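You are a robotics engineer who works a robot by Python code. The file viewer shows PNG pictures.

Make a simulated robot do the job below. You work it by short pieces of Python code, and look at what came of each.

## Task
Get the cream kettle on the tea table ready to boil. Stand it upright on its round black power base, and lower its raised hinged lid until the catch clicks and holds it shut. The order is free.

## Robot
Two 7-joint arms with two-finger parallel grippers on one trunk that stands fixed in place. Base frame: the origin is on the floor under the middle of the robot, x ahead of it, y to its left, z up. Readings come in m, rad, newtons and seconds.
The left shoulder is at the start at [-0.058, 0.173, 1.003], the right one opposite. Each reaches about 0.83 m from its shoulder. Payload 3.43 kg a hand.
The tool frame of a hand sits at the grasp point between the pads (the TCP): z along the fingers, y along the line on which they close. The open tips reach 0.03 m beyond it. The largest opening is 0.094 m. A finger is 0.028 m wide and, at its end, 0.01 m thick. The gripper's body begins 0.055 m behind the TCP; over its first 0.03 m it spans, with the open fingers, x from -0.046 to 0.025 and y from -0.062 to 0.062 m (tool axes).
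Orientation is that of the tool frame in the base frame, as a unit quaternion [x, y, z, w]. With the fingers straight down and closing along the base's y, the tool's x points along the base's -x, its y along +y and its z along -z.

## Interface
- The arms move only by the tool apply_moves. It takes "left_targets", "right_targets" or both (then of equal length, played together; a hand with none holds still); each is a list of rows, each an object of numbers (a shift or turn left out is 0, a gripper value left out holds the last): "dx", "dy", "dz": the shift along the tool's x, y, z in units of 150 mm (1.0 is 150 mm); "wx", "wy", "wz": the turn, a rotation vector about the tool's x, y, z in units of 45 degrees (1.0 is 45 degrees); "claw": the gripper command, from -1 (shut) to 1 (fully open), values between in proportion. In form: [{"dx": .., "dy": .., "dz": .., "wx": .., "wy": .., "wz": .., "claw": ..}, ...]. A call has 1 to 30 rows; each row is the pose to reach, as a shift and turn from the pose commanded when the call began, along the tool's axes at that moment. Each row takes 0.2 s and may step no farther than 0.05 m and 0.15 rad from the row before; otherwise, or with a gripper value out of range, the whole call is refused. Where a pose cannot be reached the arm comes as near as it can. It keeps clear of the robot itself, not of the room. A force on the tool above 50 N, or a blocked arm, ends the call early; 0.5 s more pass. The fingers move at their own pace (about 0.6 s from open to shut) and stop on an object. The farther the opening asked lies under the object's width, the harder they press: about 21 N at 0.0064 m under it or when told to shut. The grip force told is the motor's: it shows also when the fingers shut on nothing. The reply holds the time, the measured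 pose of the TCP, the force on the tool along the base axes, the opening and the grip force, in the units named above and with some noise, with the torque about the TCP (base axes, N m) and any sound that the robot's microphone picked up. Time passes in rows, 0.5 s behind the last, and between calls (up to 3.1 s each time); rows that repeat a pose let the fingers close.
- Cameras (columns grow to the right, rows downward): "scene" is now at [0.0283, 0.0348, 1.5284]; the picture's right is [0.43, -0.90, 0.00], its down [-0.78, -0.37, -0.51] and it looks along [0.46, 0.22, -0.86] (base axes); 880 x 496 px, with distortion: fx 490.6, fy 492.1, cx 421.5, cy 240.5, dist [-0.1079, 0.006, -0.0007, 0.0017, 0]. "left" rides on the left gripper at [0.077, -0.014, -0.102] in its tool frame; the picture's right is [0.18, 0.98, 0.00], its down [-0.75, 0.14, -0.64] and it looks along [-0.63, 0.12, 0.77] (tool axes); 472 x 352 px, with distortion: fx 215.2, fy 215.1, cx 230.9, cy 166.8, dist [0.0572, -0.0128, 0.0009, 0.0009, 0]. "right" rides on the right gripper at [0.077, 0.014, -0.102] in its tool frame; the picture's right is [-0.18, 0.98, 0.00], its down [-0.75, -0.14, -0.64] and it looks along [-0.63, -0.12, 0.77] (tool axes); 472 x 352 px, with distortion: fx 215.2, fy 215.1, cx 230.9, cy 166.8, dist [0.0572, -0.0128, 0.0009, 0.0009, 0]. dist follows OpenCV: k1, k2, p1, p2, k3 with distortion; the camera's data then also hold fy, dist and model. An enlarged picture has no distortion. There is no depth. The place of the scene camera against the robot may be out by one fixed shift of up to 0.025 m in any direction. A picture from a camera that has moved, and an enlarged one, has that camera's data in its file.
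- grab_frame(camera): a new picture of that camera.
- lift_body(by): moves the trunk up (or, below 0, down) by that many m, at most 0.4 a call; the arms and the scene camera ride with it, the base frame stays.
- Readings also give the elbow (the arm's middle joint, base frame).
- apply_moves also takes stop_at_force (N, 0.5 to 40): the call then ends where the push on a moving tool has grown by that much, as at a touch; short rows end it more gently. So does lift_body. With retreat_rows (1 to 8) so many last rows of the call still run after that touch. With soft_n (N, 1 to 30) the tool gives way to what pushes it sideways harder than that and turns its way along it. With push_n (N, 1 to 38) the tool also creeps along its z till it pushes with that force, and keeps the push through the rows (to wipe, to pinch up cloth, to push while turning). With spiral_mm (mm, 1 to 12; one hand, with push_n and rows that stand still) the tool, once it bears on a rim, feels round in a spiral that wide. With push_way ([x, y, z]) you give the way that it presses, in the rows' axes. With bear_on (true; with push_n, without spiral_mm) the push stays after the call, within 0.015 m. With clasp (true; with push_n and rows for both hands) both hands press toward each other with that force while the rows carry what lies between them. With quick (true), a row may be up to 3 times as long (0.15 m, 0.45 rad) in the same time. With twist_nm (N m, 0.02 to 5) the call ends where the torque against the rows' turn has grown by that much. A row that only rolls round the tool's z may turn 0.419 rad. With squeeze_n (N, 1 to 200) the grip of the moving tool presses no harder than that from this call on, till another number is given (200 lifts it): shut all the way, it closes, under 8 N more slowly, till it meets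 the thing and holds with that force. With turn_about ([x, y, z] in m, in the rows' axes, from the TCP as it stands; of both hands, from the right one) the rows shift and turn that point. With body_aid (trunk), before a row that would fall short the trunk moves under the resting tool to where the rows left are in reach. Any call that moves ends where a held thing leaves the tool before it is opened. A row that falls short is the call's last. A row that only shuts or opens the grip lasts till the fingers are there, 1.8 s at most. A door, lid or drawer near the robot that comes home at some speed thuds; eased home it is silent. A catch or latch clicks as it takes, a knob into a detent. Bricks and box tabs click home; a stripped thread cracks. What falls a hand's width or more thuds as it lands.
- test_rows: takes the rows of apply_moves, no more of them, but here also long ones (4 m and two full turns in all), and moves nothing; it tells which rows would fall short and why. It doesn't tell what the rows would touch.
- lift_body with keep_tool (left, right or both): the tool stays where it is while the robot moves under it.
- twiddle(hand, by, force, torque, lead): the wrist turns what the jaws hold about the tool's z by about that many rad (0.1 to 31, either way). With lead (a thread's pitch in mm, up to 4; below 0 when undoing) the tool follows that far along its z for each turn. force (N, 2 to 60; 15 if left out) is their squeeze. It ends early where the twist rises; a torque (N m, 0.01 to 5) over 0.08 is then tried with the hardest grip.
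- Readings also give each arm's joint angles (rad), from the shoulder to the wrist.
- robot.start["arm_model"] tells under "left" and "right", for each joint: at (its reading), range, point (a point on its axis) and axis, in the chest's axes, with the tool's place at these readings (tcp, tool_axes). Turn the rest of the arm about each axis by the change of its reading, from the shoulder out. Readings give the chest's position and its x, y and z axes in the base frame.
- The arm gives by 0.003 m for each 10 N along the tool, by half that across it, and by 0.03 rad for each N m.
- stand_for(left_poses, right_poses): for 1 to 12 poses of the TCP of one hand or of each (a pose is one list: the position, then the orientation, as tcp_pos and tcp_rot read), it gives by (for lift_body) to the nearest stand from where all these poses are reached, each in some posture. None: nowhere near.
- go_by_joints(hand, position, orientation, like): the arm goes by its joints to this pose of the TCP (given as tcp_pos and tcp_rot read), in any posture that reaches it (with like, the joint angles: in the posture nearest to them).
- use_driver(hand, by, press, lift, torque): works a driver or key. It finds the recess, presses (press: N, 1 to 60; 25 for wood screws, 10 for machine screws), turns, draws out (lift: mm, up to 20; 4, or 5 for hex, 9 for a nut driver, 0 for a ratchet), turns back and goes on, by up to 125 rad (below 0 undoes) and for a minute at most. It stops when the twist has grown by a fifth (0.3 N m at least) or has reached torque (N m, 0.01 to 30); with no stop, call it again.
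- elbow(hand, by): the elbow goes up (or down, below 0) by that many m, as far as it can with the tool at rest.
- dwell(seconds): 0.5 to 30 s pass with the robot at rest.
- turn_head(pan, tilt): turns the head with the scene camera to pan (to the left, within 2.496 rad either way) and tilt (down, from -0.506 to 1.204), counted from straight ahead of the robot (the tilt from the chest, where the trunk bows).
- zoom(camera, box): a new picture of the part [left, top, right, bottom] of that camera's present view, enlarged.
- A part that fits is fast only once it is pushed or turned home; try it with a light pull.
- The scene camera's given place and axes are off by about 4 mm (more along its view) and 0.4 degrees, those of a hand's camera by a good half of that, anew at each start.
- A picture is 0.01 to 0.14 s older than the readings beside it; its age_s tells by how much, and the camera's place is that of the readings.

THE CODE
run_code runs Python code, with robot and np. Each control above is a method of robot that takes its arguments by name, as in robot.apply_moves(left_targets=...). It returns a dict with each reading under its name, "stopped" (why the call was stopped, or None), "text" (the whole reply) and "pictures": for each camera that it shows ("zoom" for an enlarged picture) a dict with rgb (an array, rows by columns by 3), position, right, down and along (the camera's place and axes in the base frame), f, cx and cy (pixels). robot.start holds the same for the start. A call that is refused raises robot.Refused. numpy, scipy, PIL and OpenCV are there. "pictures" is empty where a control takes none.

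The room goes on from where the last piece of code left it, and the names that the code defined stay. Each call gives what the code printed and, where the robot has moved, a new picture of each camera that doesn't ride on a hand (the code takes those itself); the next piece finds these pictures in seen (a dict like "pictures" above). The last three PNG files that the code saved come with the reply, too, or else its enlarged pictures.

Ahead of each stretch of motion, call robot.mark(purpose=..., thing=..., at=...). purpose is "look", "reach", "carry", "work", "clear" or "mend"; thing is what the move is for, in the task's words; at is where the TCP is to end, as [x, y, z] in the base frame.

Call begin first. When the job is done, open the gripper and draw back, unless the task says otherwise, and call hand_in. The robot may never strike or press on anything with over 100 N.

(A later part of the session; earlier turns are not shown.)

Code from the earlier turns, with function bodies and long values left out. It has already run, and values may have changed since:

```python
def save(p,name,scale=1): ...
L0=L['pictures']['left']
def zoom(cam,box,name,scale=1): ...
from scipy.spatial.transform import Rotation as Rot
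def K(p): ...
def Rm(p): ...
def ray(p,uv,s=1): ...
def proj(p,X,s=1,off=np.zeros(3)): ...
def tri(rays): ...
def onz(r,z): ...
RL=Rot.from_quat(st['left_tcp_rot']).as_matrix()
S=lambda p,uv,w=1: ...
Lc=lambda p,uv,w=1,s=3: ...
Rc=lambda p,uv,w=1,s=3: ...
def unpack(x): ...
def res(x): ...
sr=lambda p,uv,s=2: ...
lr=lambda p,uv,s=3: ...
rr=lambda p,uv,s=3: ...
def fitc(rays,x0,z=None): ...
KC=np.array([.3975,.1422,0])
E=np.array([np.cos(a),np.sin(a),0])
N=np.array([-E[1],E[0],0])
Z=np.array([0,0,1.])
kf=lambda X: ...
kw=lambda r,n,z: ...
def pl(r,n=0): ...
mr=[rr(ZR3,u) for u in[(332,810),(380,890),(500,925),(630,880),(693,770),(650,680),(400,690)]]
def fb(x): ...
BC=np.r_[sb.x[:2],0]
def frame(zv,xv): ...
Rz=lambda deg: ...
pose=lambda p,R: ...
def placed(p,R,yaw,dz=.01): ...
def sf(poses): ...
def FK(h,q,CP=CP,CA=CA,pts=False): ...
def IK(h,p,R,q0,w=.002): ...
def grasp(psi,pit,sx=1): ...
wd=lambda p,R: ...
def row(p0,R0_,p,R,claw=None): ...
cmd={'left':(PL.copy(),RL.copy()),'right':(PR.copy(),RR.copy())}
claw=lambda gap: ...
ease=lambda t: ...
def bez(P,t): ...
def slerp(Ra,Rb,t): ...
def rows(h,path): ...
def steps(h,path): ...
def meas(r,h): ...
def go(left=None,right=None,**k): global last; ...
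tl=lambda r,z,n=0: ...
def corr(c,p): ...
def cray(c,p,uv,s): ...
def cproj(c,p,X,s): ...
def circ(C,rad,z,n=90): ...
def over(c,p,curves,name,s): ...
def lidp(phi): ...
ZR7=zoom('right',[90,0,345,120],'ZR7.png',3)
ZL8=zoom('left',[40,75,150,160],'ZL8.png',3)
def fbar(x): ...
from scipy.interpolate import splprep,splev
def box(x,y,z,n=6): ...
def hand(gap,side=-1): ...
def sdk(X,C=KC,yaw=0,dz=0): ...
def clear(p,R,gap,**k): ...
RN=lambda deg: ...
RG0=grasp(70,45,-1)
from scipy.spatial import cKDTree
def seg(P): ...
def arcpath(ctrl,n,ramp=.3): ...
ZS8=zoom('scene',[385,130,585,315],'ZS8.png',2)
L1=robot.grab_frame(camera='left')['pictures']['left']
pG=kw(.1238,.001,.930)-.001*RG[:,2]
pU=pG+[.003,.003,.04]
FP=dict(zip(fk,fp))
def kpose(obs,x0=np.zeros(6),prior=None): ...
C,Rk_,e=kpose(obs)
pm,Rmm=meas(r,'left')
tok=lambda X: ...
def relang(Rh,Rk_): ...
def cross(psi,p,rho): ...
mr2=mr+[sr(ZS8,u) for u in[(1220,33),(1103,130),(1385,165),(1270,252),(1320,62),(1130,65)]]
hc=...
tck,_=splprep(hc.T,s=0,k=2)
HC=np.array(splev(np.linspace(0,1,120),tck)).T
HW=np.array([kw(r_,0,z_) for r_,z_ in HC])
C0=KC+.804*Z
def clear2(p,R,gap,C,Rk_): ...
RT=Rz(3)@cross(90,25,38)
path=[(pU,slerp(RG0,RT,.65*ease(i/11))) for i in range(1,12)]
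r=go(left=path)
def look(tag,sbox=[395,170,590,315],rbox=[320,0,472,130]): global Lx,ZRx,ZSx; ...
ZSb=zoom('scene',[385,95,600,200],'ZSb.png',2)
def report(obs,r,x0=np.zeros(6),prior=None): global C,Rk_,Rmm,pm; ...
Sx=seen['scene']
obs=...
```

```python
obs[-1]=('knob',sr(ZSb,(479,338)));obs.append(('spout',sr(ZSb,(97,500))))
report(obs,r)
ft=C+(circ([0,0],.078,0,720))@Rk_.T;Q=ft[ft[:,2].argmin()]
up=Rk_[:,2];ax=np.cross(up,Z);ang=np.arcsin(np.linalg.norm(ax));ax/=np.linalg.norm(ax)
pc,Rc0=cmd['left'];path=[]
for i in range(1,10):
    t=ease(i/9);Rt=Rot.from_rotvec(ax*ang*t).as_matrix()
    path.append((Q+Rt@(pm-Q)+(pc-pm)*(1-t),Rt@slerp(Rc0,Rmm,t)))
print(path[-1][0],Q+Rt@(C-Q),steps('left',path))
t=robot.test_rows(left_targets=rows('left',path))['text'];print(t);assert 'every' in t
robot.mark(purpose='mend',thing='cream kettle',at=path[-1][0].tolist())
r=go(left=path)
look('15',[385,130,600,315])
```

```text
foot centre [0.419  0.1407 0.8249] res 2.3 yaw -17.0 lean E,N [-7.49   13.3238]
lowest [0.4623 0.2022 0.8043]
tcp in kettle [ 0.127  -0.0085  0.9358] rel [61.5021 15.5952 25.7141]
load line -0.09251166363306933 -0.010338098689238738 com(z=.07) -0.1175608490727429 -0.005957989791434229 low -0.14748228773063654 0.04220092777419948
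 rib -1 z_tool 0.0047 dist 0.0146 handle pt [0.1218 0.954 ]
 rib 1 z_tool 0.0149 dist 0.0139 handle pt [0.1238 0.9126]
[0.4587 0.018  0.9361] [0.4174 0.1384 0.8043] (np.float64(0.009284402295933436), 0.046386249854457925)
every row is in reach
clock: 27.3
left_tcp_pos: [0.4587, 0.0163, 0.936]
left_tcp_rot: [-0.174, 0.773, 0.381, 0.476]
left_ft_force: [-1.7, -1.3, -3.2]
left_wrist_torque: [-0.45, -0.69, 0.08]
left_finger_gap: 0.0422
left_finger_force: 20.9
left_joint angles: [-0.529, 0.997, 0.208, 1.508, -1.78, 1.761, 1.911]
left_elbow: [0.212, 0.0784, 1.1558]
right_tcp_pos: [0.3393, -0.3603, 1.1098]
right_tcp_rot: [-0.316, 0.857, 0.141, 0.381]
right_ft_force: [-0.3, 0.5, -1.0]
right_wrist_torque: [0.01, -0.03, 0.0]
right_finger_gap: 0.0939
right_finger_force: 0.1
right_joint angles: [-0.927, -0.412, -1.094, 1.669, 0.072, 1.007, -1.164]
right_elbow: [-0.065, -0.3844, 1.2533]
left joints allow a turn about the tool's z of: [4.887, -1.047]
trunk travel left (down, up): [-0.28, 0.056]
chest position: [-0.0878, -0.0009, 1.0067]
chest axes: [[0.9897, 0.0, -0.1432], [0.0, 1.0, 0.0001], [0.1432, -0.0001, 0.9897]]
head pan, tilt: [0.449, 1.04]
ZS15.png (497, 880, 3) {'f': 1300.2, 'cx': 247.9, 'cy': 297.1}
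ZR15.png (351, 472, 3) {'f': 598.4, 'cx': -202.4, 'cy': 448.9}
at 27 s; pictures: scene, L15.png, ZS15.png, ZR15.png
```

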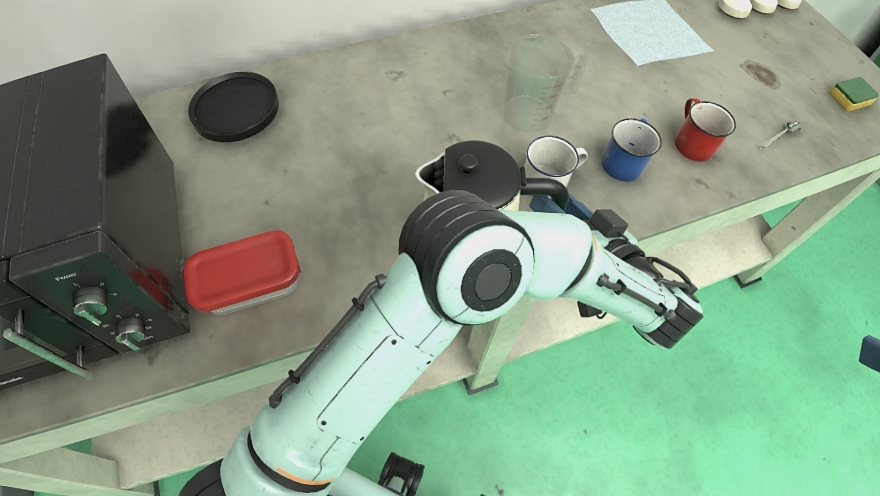

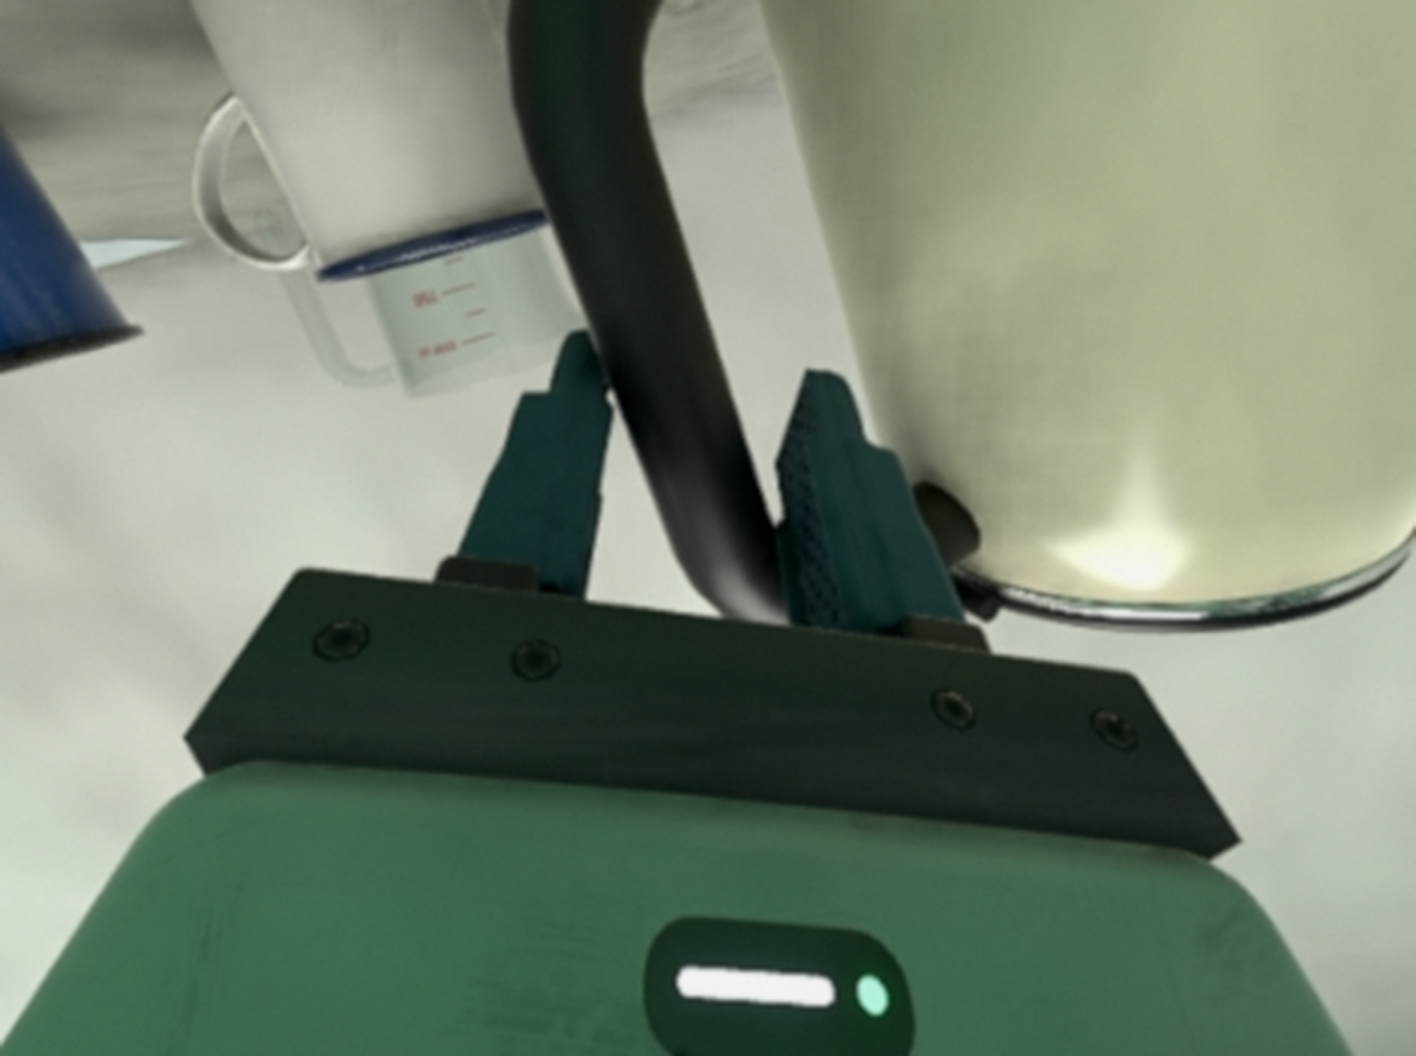

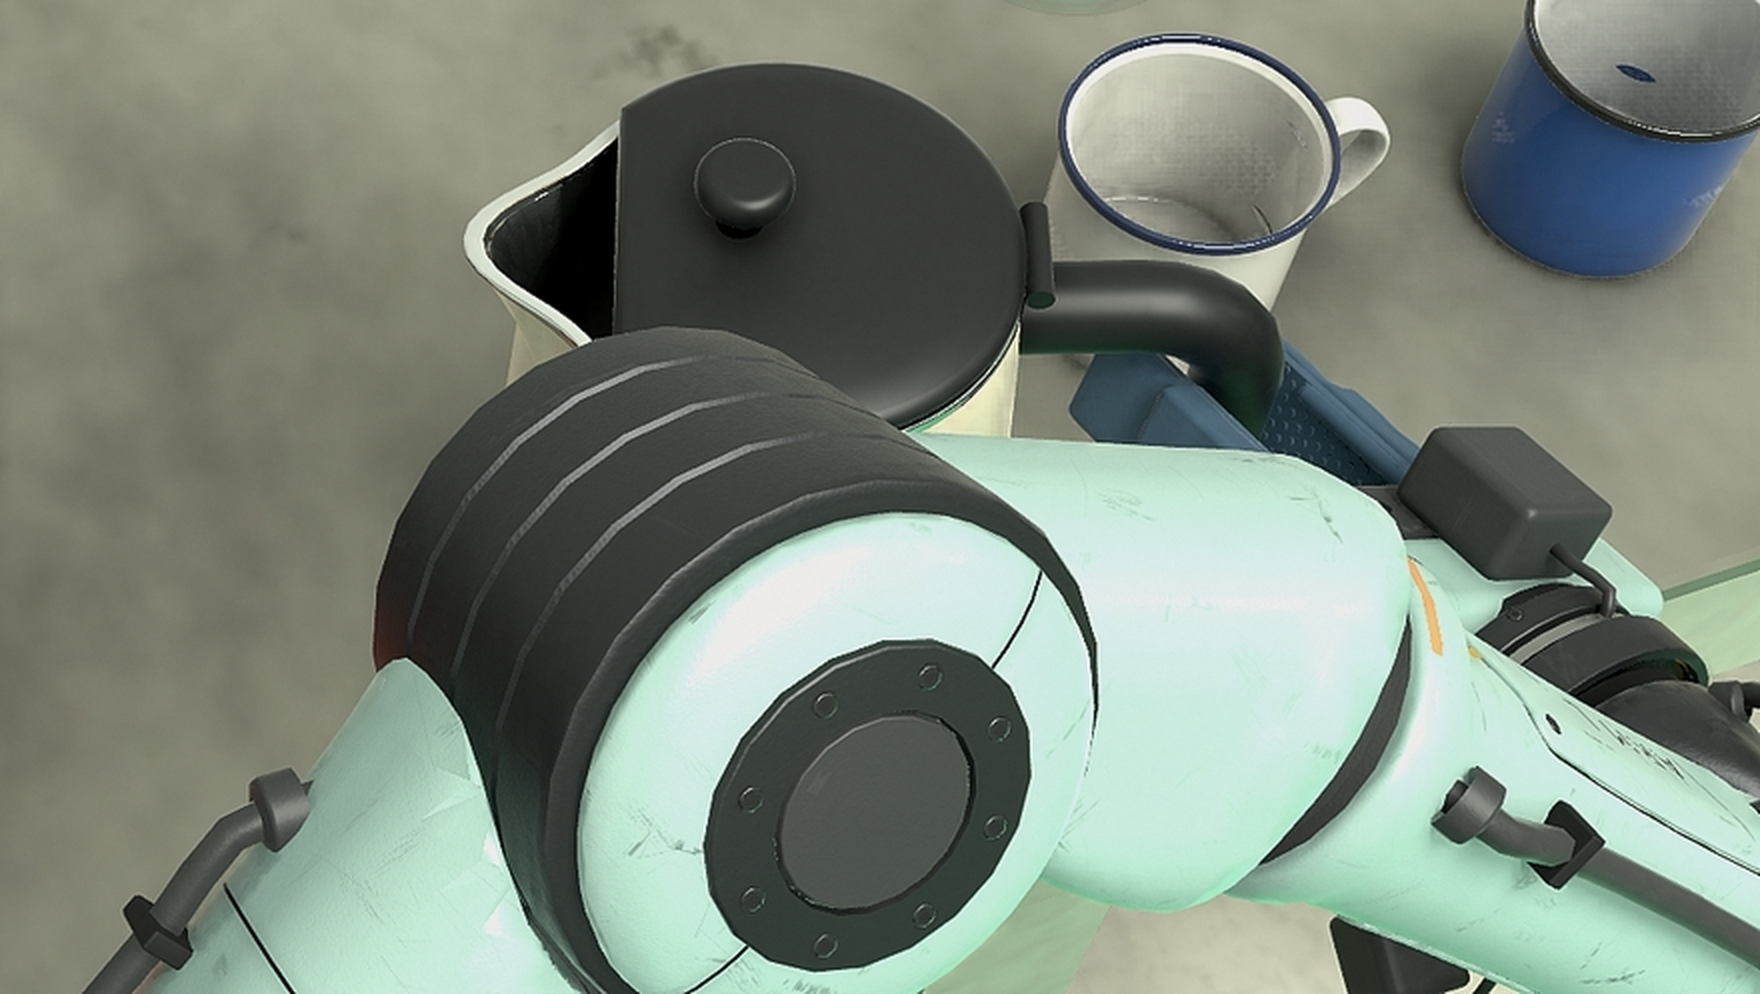

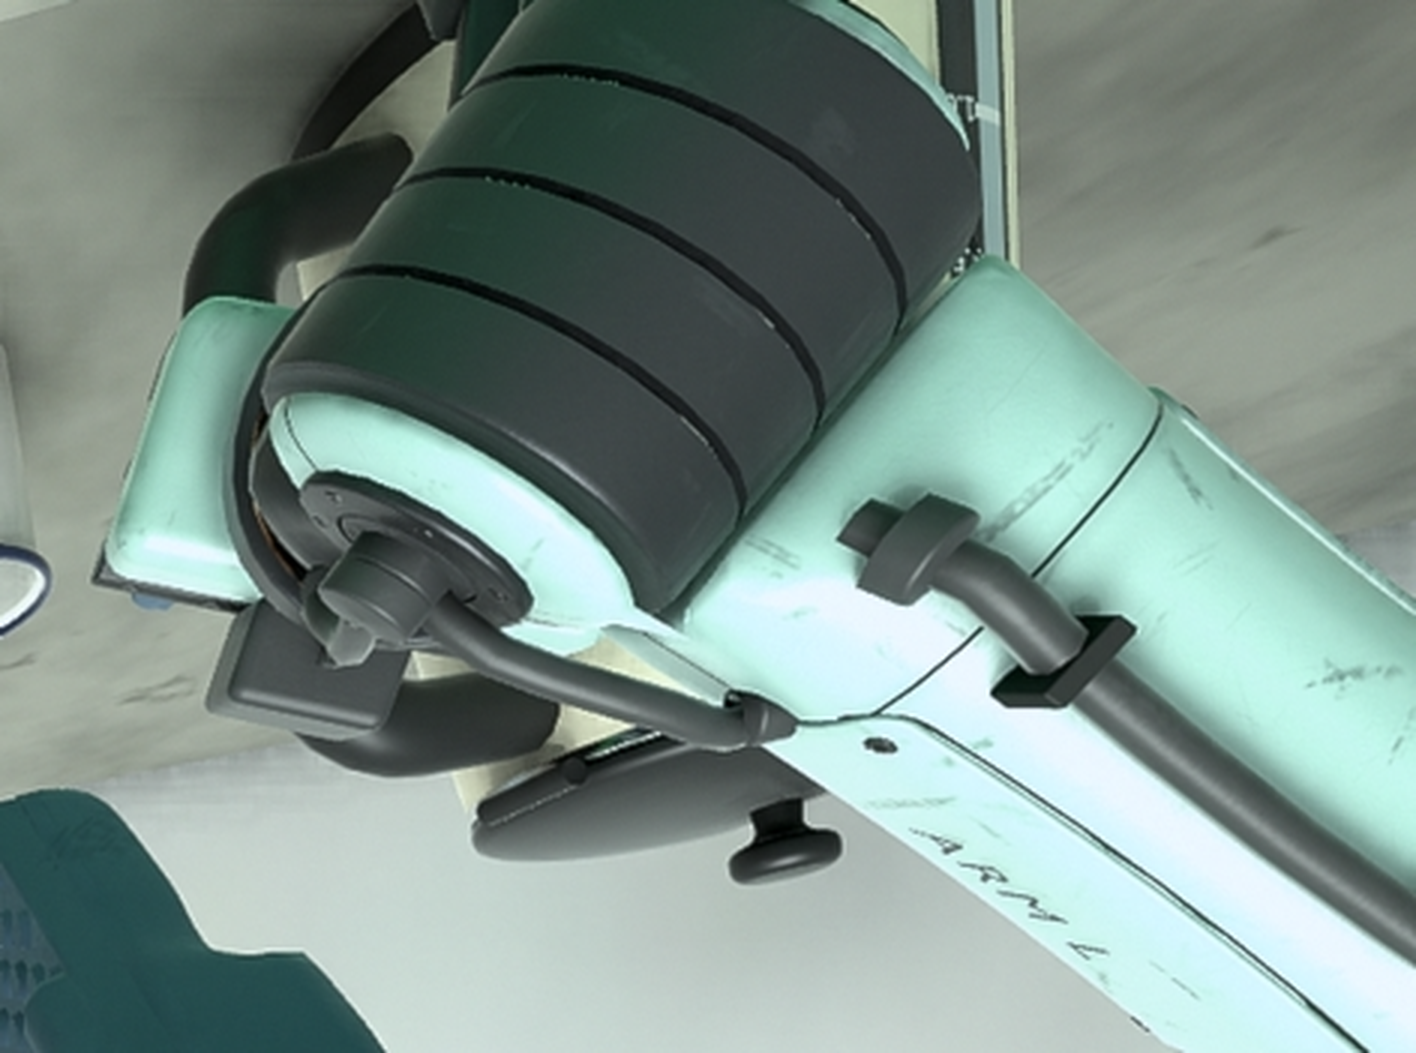

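```python
FP['hinge']=tri([sr(ZS8,(1032,288)),rr(ZR7,(111,461))])[0];FP['lidfar']=tri([sr(ZS8,(566,207)),rr(ZR7,(993,517))])[0]
FP['knob']=tri([sr(ZS8,(733,251)),rr(ZR7,(788,573)),lr(ZL8,(650,705))])[0]
FP['lidnear']=tri([sr(ZS8,(660,472)),rr(ZR7,(1040,40))])[0]
for k in('hinge','lidfar','knob','lidnear'):print(k,kf(FP[k]))
obs=[(k,sr(ZSx,u)) for k,u in dict(lidfar=(621,109),hinge=(1042,299),knob=(745,184),spout=(464,240)).items()]+[(k,rr(ZRx,u)) for k,u in dict(knob=(786,856),hinge=(575,772)).items()]
report(obs,r)
level=lambda C,R:[(C[2]-.804)/.0005,R[0,2]/.002,R[1,2]/.002]
report(obs,r,prior=level)
over('L',Lx,[C+(HW-C0)@Rk_.T,C+(circ(KC,.0595,.996)-C0)@Rk_.T],'Lo.png',3)
def hand(gap,side=-1):
    h=gap/2;d={}
    d['fing']=np.vstack([box((-.014,.014),(s*h,s*(h+.01)),(.008,.03)) for s in(1,-1)]+[box((-.0145,.0145),(s*(h-.0015),s*(h+.016)),(-.055,.012),14) for s in(1,-1)])
    d['body']=np.vstack([box((-.025,.025),(-max(.05,h+.016),max(.05,h+.016)),(-.11,-.055),12),box((-.046,-.025),(-.025,.025),(-.11,-.055)),box((-.04,.04),(-.04,.04),(-.24,-.11))])
    Mc=RL.T@Rm(L0);d['cam']=np.array([.077,-.014,-.102])+box((-.016,.016),(-.016,.016),(-.03,.002))@Mc.T
    return d
PADP=np.array([KC+Rz(-60)@(a_*E+b_*N)+.83*Z for a_ in np.linspace(.08,.125,8) for b_ in(-.013,0,.013)])
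def padclear(p,R,C,Rk_): 
    A=p+np.vstack(list(hand(.07).values()))@R.T;return round(cKDTree(A).query(C+(PADP-C0)@Rk_.T)[0].min()*1000),round(A[:,2].min(),3)
def kp(rnz,Rrel,deep,C,Rk_):
    R=Rk_@Rrel;return C+Rk_@(kw(*rnz)-C0)+deep*R[:,2],R
for psi,p_,rho in((88,15,45),(88,12,45),(84,15,45),(88,18,45)):
    p,R=kp((.1237,.001,.9195),cross(psi,p_,rho),.013,C,Rk_)
    print(psi,p_,rho,clear2(p,R,.066,C,Rk_),padclear(p,R,C,Rk_))
```

```text
hinge [ 0.0601 -0.0152  1.0007]
lidfar [-0.0419  0.0383  1.002 ]
knob [-0.0129 -0.0005  1.0213]
lidnear [-0.0419 -0.041   0.9983]
foot centre [0.4156 0.1414 0.8044] res 1.5 yaw -16.0 lean E,N [1.6892 0.2649]
lowest [0.4586 0.0764 0.8021]
tcp in kettle [ 0.1277 -0.0136  0.9393] rel [63.7442 15.3599 24.3004]
load line -0.2177669932989406 -0.1372846236092708 com(z=.07) -0.12962201272541118 0.013326474607085477 low -0.05464929927614585 0.025003620211780264
 rib -1 z_tool 0.01 dist 0.016 handle pt [0.1216 0.956 ]
 rib 1 z_tool 0.0201 dist 0.013 handle pt [0.1237 0.9144]
foot centre [0.4194 0.1369 0.8038] res 2.2 yaw -17.0 lean E,N [ 0.0704 -0.0149]
lowest [0.4361 0.0607 0.8037]
tcp in kettle [ 0.1261 -0.0125  0.9364] rel [62.402  14.8897 25.9314]
load line -0.2155517392029105 -0.14073726932337588 com(z=.07) -0.1261623837895248 0.01256599110364133 low -0.04978037638745499 -0.0027985935934512715
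 rib -1 z_tool 0.0081 dist 0.0169 handle pt [0.1218 0.954 ]
 rib 1 z_tool 0.0179 dist 0.011 handle pt [0.1238 0.9126]
88 15 45 {'fing': array([13., -2.]), 'body': array([15., 15.]), 'cam': array([26., 86.])} (28, np.float64(0.849))
88 12 45 {'fing': array([13., -2.]), 'body': array([16., 18.]), 'cam': array([20., 82.])} (22, np.float64(0.843))
84 15 45 {'fing': array([12., -2.]), 'body': array([19., 16.]), 'cam': array([31., 88.])} (33, np.float64(0.849))
88 18 45 {'fing': array([13., -2.]), 'body': array([15., 12.]), 'cam': array([32., 90.])} (35, np.float64(0.856))
at 27 s; pictures: Lo.png
```

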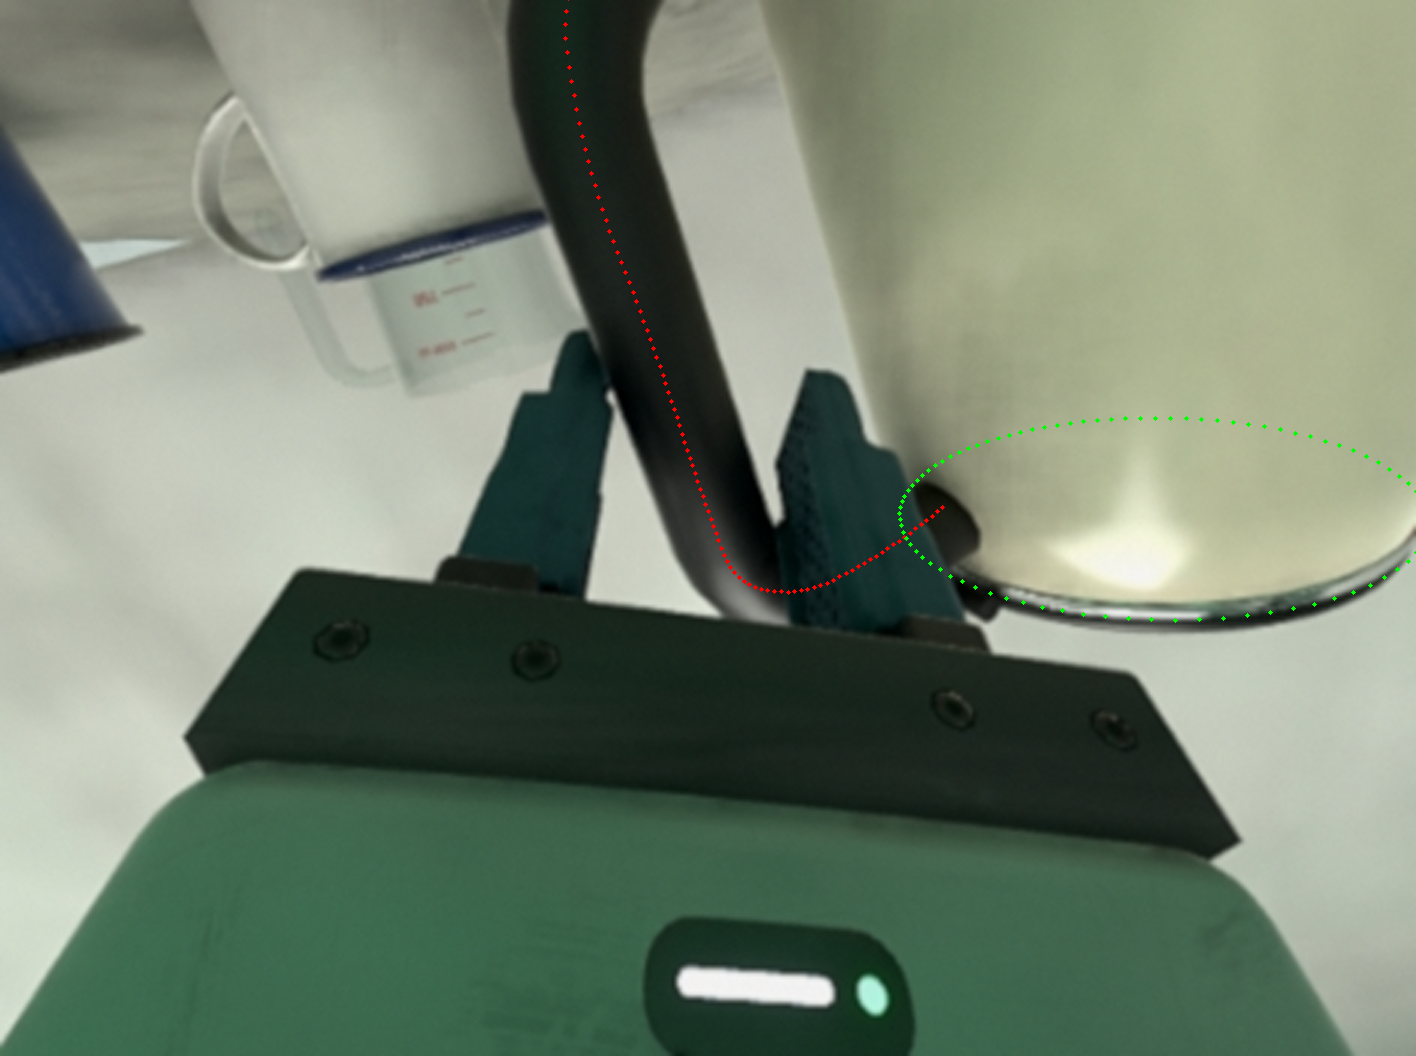

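```python
C1=C.copy();C1[2]=.804;RK1=Rz(-17)
pc,Rc0=cmd['left']
Rrel=cross(86,17,45)
pX,RX=kp((.1237,0,.9165),Rrel,.011,C1,RK1)
path=[(pc,Rc0,claw(.056))]
for i in range(1,11):
    t=ease(i/10);path.append((pc+(pX-pc)*ease(i/9),slerp(Rc0,RX,t),claw(.057+.021*ease((i+.5)/10))))
for q in path:print(relang(q[1],RK1),round((q[2]+1)*.047,3),clear2(q[0],q[1],(q[2]+1)*.047,C1,RK1),padclear(q[0],q[1],C1,RK1))
t=robot.test_rows(left_targets=rows('left',path))['text'];print(t);assert 'every' in t
assert min(clear2(q[0],q[1],(q[2]+1)*.047,C1,RK1)['fing'].min() for q in path)>=0
robot.mark(purpose='mend',thing='cream kettle (its handle)',at=pX.tolist())
r=go(left=path)
look('16',[385,130,600,315])
over('L',Lx,[C1+(HW-C0)@RK1.T,C1+(circ(KC,.0595,.996)-C0)@RK1.T],'L16.png',3)
```

```text
[62.4376 15.5952 25.7141] 0.056 {'fing': array([8., 2.]), 'body': array([66., 47.]), 'cam': array([ 90., 110.])} (88, np.float64(0.861))
[63.0147 15.5377 26.1868] 0.058 {'fing': array([7., 3.]), 'body': array([64., 46.]), 'cam': array([ 88., 109.])} (86, np.float64(0.86))
[64.6912 15.3969 27.561 ] 0.06 {'fing': array([6., 3.]), 'body': array([60., 44.]), 'cam': array([ 83., 108.])} (81, np.float64(0.858))
[67.3064 15.2551 29.7068] 0.063 {'fing': array([5., 4.]), 'body': array([54., 41.]), 'cam': array([ 75., 105.])} (73, np.float64(0.856))
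[70.6049 15.2111 32.4153] 0.066 {'fing': array([5., 4.]), 'body': array([47., 36.]), 'cam': array([ 65., 102.])} (64, np.float64(0.853))
[74.2598 15.3381 35.4156] 0.069 {'fing': array([5., 4.]), 'body': array([39., 31.]), 'cam': array([55., 99.])} (55, np.float64(0.851))
[77.9068 15.6492 38.4046] 0.072 {'fing': array([5., 3.]), 'body': array([30., 27.]), 'cam': array([46., 97.])} (48, np.float64(0.849))
[81.1844 16.0863 41.0835] 0.075 {'fing': array([6., 2.]), 'body': array([23., 22.]), 'cam': array([39., 95.])} (41, np.float64(0.849))
[83.7742 16.5375 43.1931] 0.077 {'fing': array([7., 1.]), 'body': array([18., 18.]), 'cam': array([35., 93.])} (37, np.float64(0.85))
[85.4305 16.8751 44.5383] 0.078 {'fing': array([8., 0.]), 'body': array([16., 16.]), 'cam': array([32., 92.])} (34, np.float64(0.851))
[86. 17. 45.] 0.078 {'fing': array([ 8., -0.]), 'body': array([15., 15.]), 'cam': array([32., 92.])} (34, np.float64(0.852))
every row is in reach
clock: 30.6
left_tcp_pos: [0.4766, 0.0298, 0.9123]
left_tcp_rot: [0.119, 0.794, 0.352, 0.481]
left_ft_force: [-2.0, -1.1, -1.8]
left_wrist_torque: [0.01, -0.12, 0.04]
left_finger_gap: 0.0777
left_finger_force: 0.0
left_joint angles: [-0.459, 0.843, 0.134, 1.841, -2.089, 1.421, 1.665]
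left_elbow: [0.2056, 0.1253, 1.1818]
right_tcp_pos: [0.3393, -0.3602, 1.1099]
right_tcp_rot: [-0.316, 0.857, 0.141, 0.381]
right_ft_force: [-0.6, -0.4, 0.1]
right_wrist_torque: [0.0, -0.01, 0.0]
right_finger_gap: 0.0939
right_finger_force: 0.1
right_joint angles: [-0.927, -0.412, -1.093, 1.669, 0.072, 1.009, -1.162]
right_elbow: [-0.065, -0.3844, 1.2533]
left joints allow a turn about the tool's z of: [4.887, -1.92]
trunk travel left (down, up): [-0.28, 0.056]
chest position: [-0.0867, 0.0011, 1.0087]
chest axes: [[0.9897, 0.0, -0.1432], [0.0, 1.0, 0.0001], [0.1432, -0.0001, 0.9897]]
head pan, tilt: [0.449, 1.04]
ZS16.png (497, 880, 3) {'f': 1300.2, 'cx': 247.9, 'cy': 297.1}
ZR16.png (351, 472, 3) {'f': 598.4, 'cx': -202.4, 'cy': 448.9}
at 31 s; pictures: scene, ZS16.png, ZR16.png, L16.png
```

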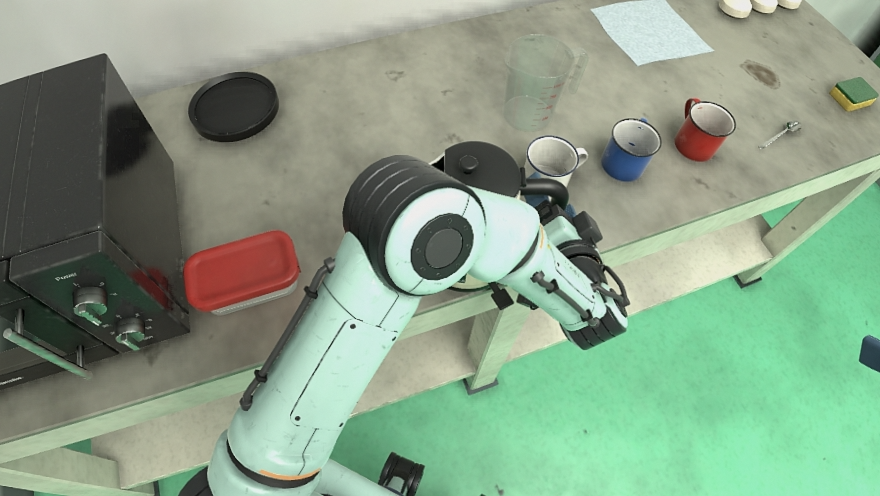

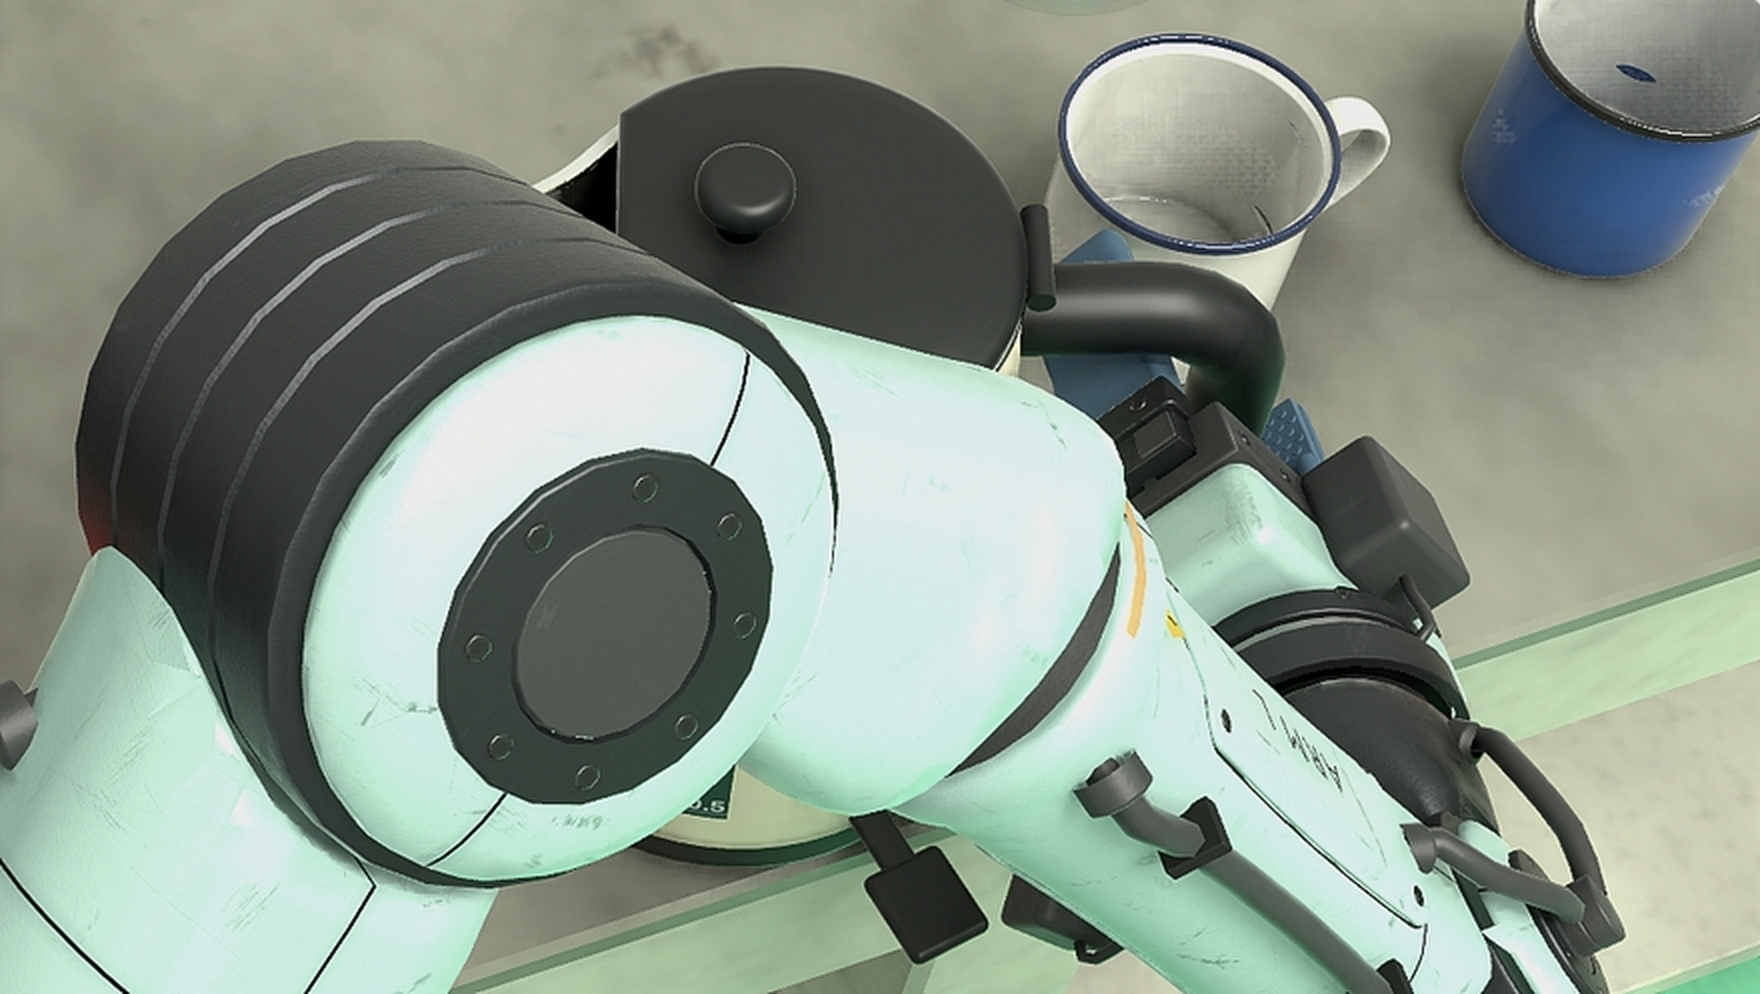

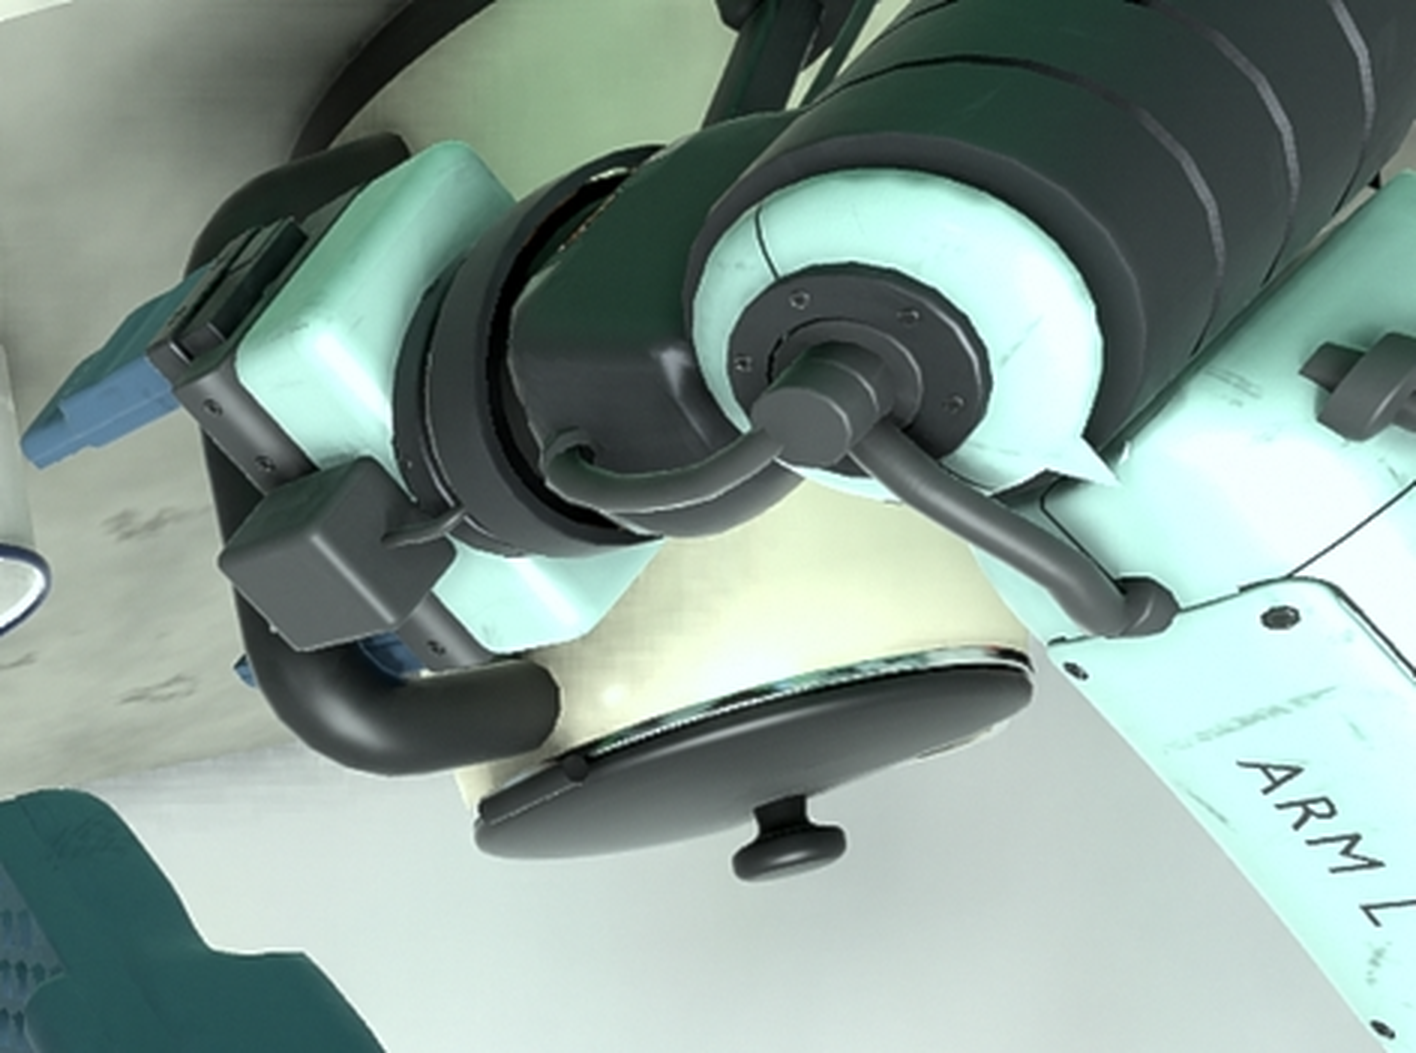

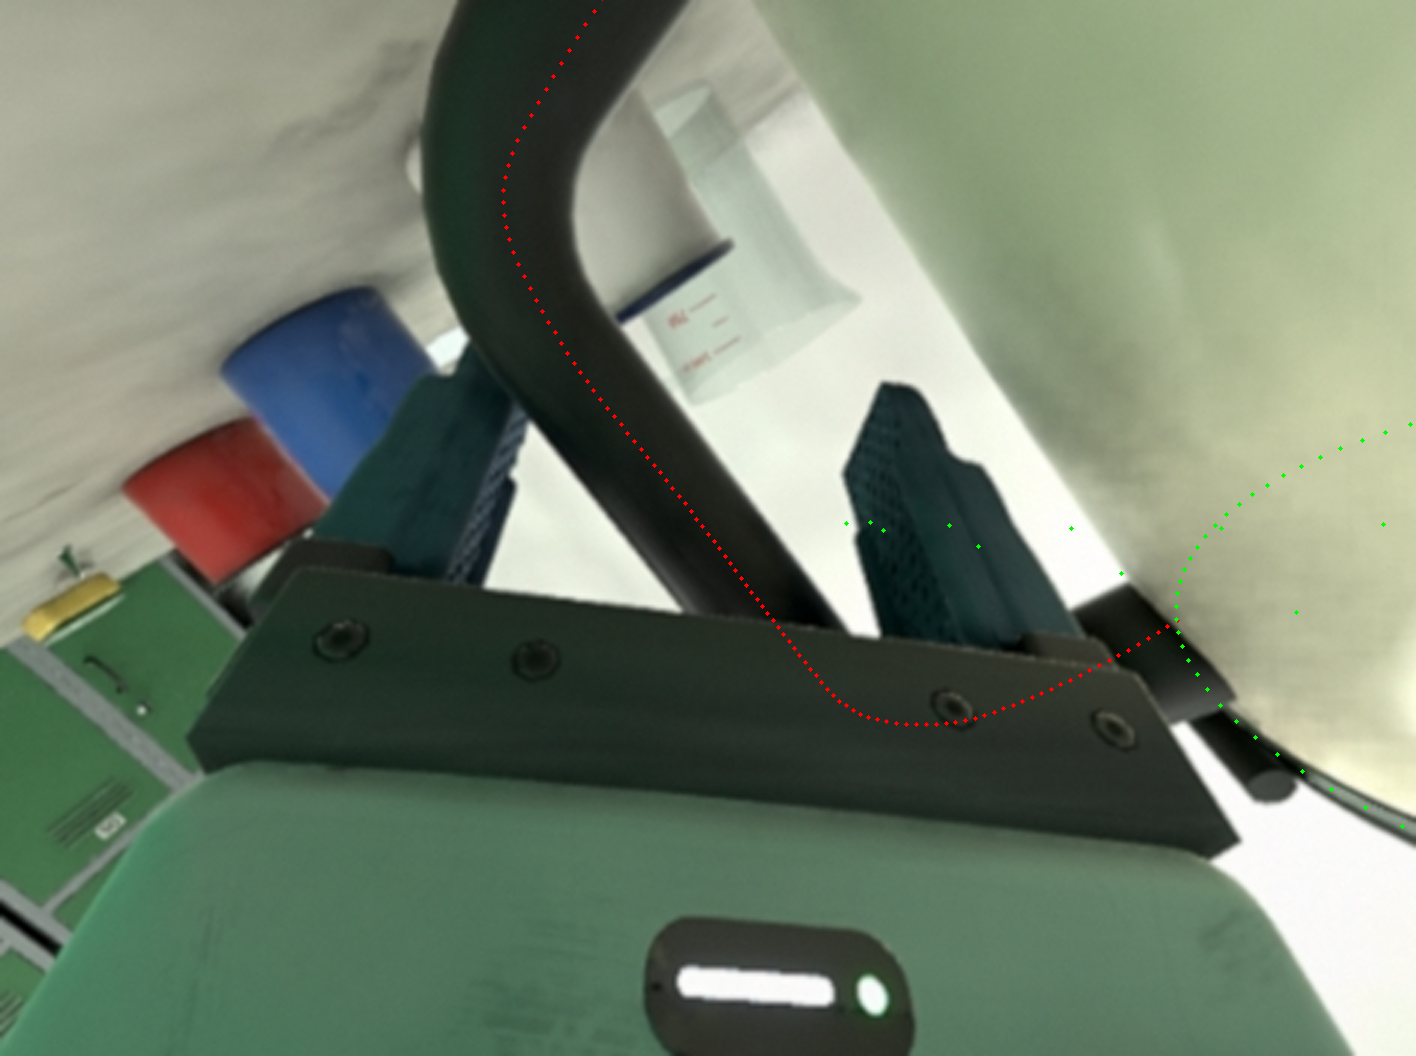

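```python
L16=Lx;ZS16=ZSx;X_meas=meas(r,'left')
path=[(pX+.001*Z,RX,claw(.061)),(pX+.003*Z,RX,claw(.061)),(pX+.005*Z,RX,claw(.061))]
for i in range(1,9):
    t=ease(i/8);path.append((pX+.005*Z+.042*t*Z+np.array([.004,.012,0])*t*t,RX,claw(.057)))
robot.mark(purpose='carry',thing='cream kettle',at=(BC+(pX-C1)+.82*Z).tolist())
r=go(left=path)
look('17',[375,95,600,315],[320,0,472,150])
```

```text
clock: 33.9
left_tcp_pos: [0.4832, 0.0412, 0.9605]
left_tcp_rot: [0.121, 0.795, 0.351, 0.479]
left_ft_force: [-0.2, -0.9, -14.4]
left_wrist_torque: [-1.25, -0.83, 0.05]
left_finger_gap: 0.0639
left_finger_force: 17.5
left_joint angles: [-0.463, 0.723, 0.148, 1.854, -2.046, 1.377, 1.564]
left_elbow: [0.184, 0.1454, 1.2151]
right_tcp_pos: [0.34, -0.36, 1.1098]
right_tcp_rot: [-0.317, 0.858, 0.141, 0.38]
right_ft_force: [-0.8, 0.5, -0.2]
right_wrist_torque: [0.01, 0.0, -0.01]
right_finger_gap: 0.0939
right_finger_force: 0.0
right_joint angles: [-0.927, -0.412, -1.093, 1.669, 0.072, 1.009, -1.162]
right_elbow: [-0.065, -0.3844, 1.2533]
left joints allow a turn about the tool's z of: [4.712, -2.094]
trunk travel left (down, up): [-0.28, 0.056]
chest position: [-0.0868, 0.0002, 1.0076]
chest axes: [[0.9896, 0.0, -0.1439], [0.0, 1.0, -0.0002], [0.1439, 0.0002, 0.9896]]
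head pan, tilt: [0.449, 1.04]
ZS17.png (497, 880, 3) {'f': 1090.0, 'cx': 289.6, 'cy': 329.4}
ZR17.png (351, 472, 3) {'f': 519.8, 'cx': -116.1, 'cy': 389.9}
at 34 s; pictures: scene, L17.png, ZS17.png, ZR17.png
```

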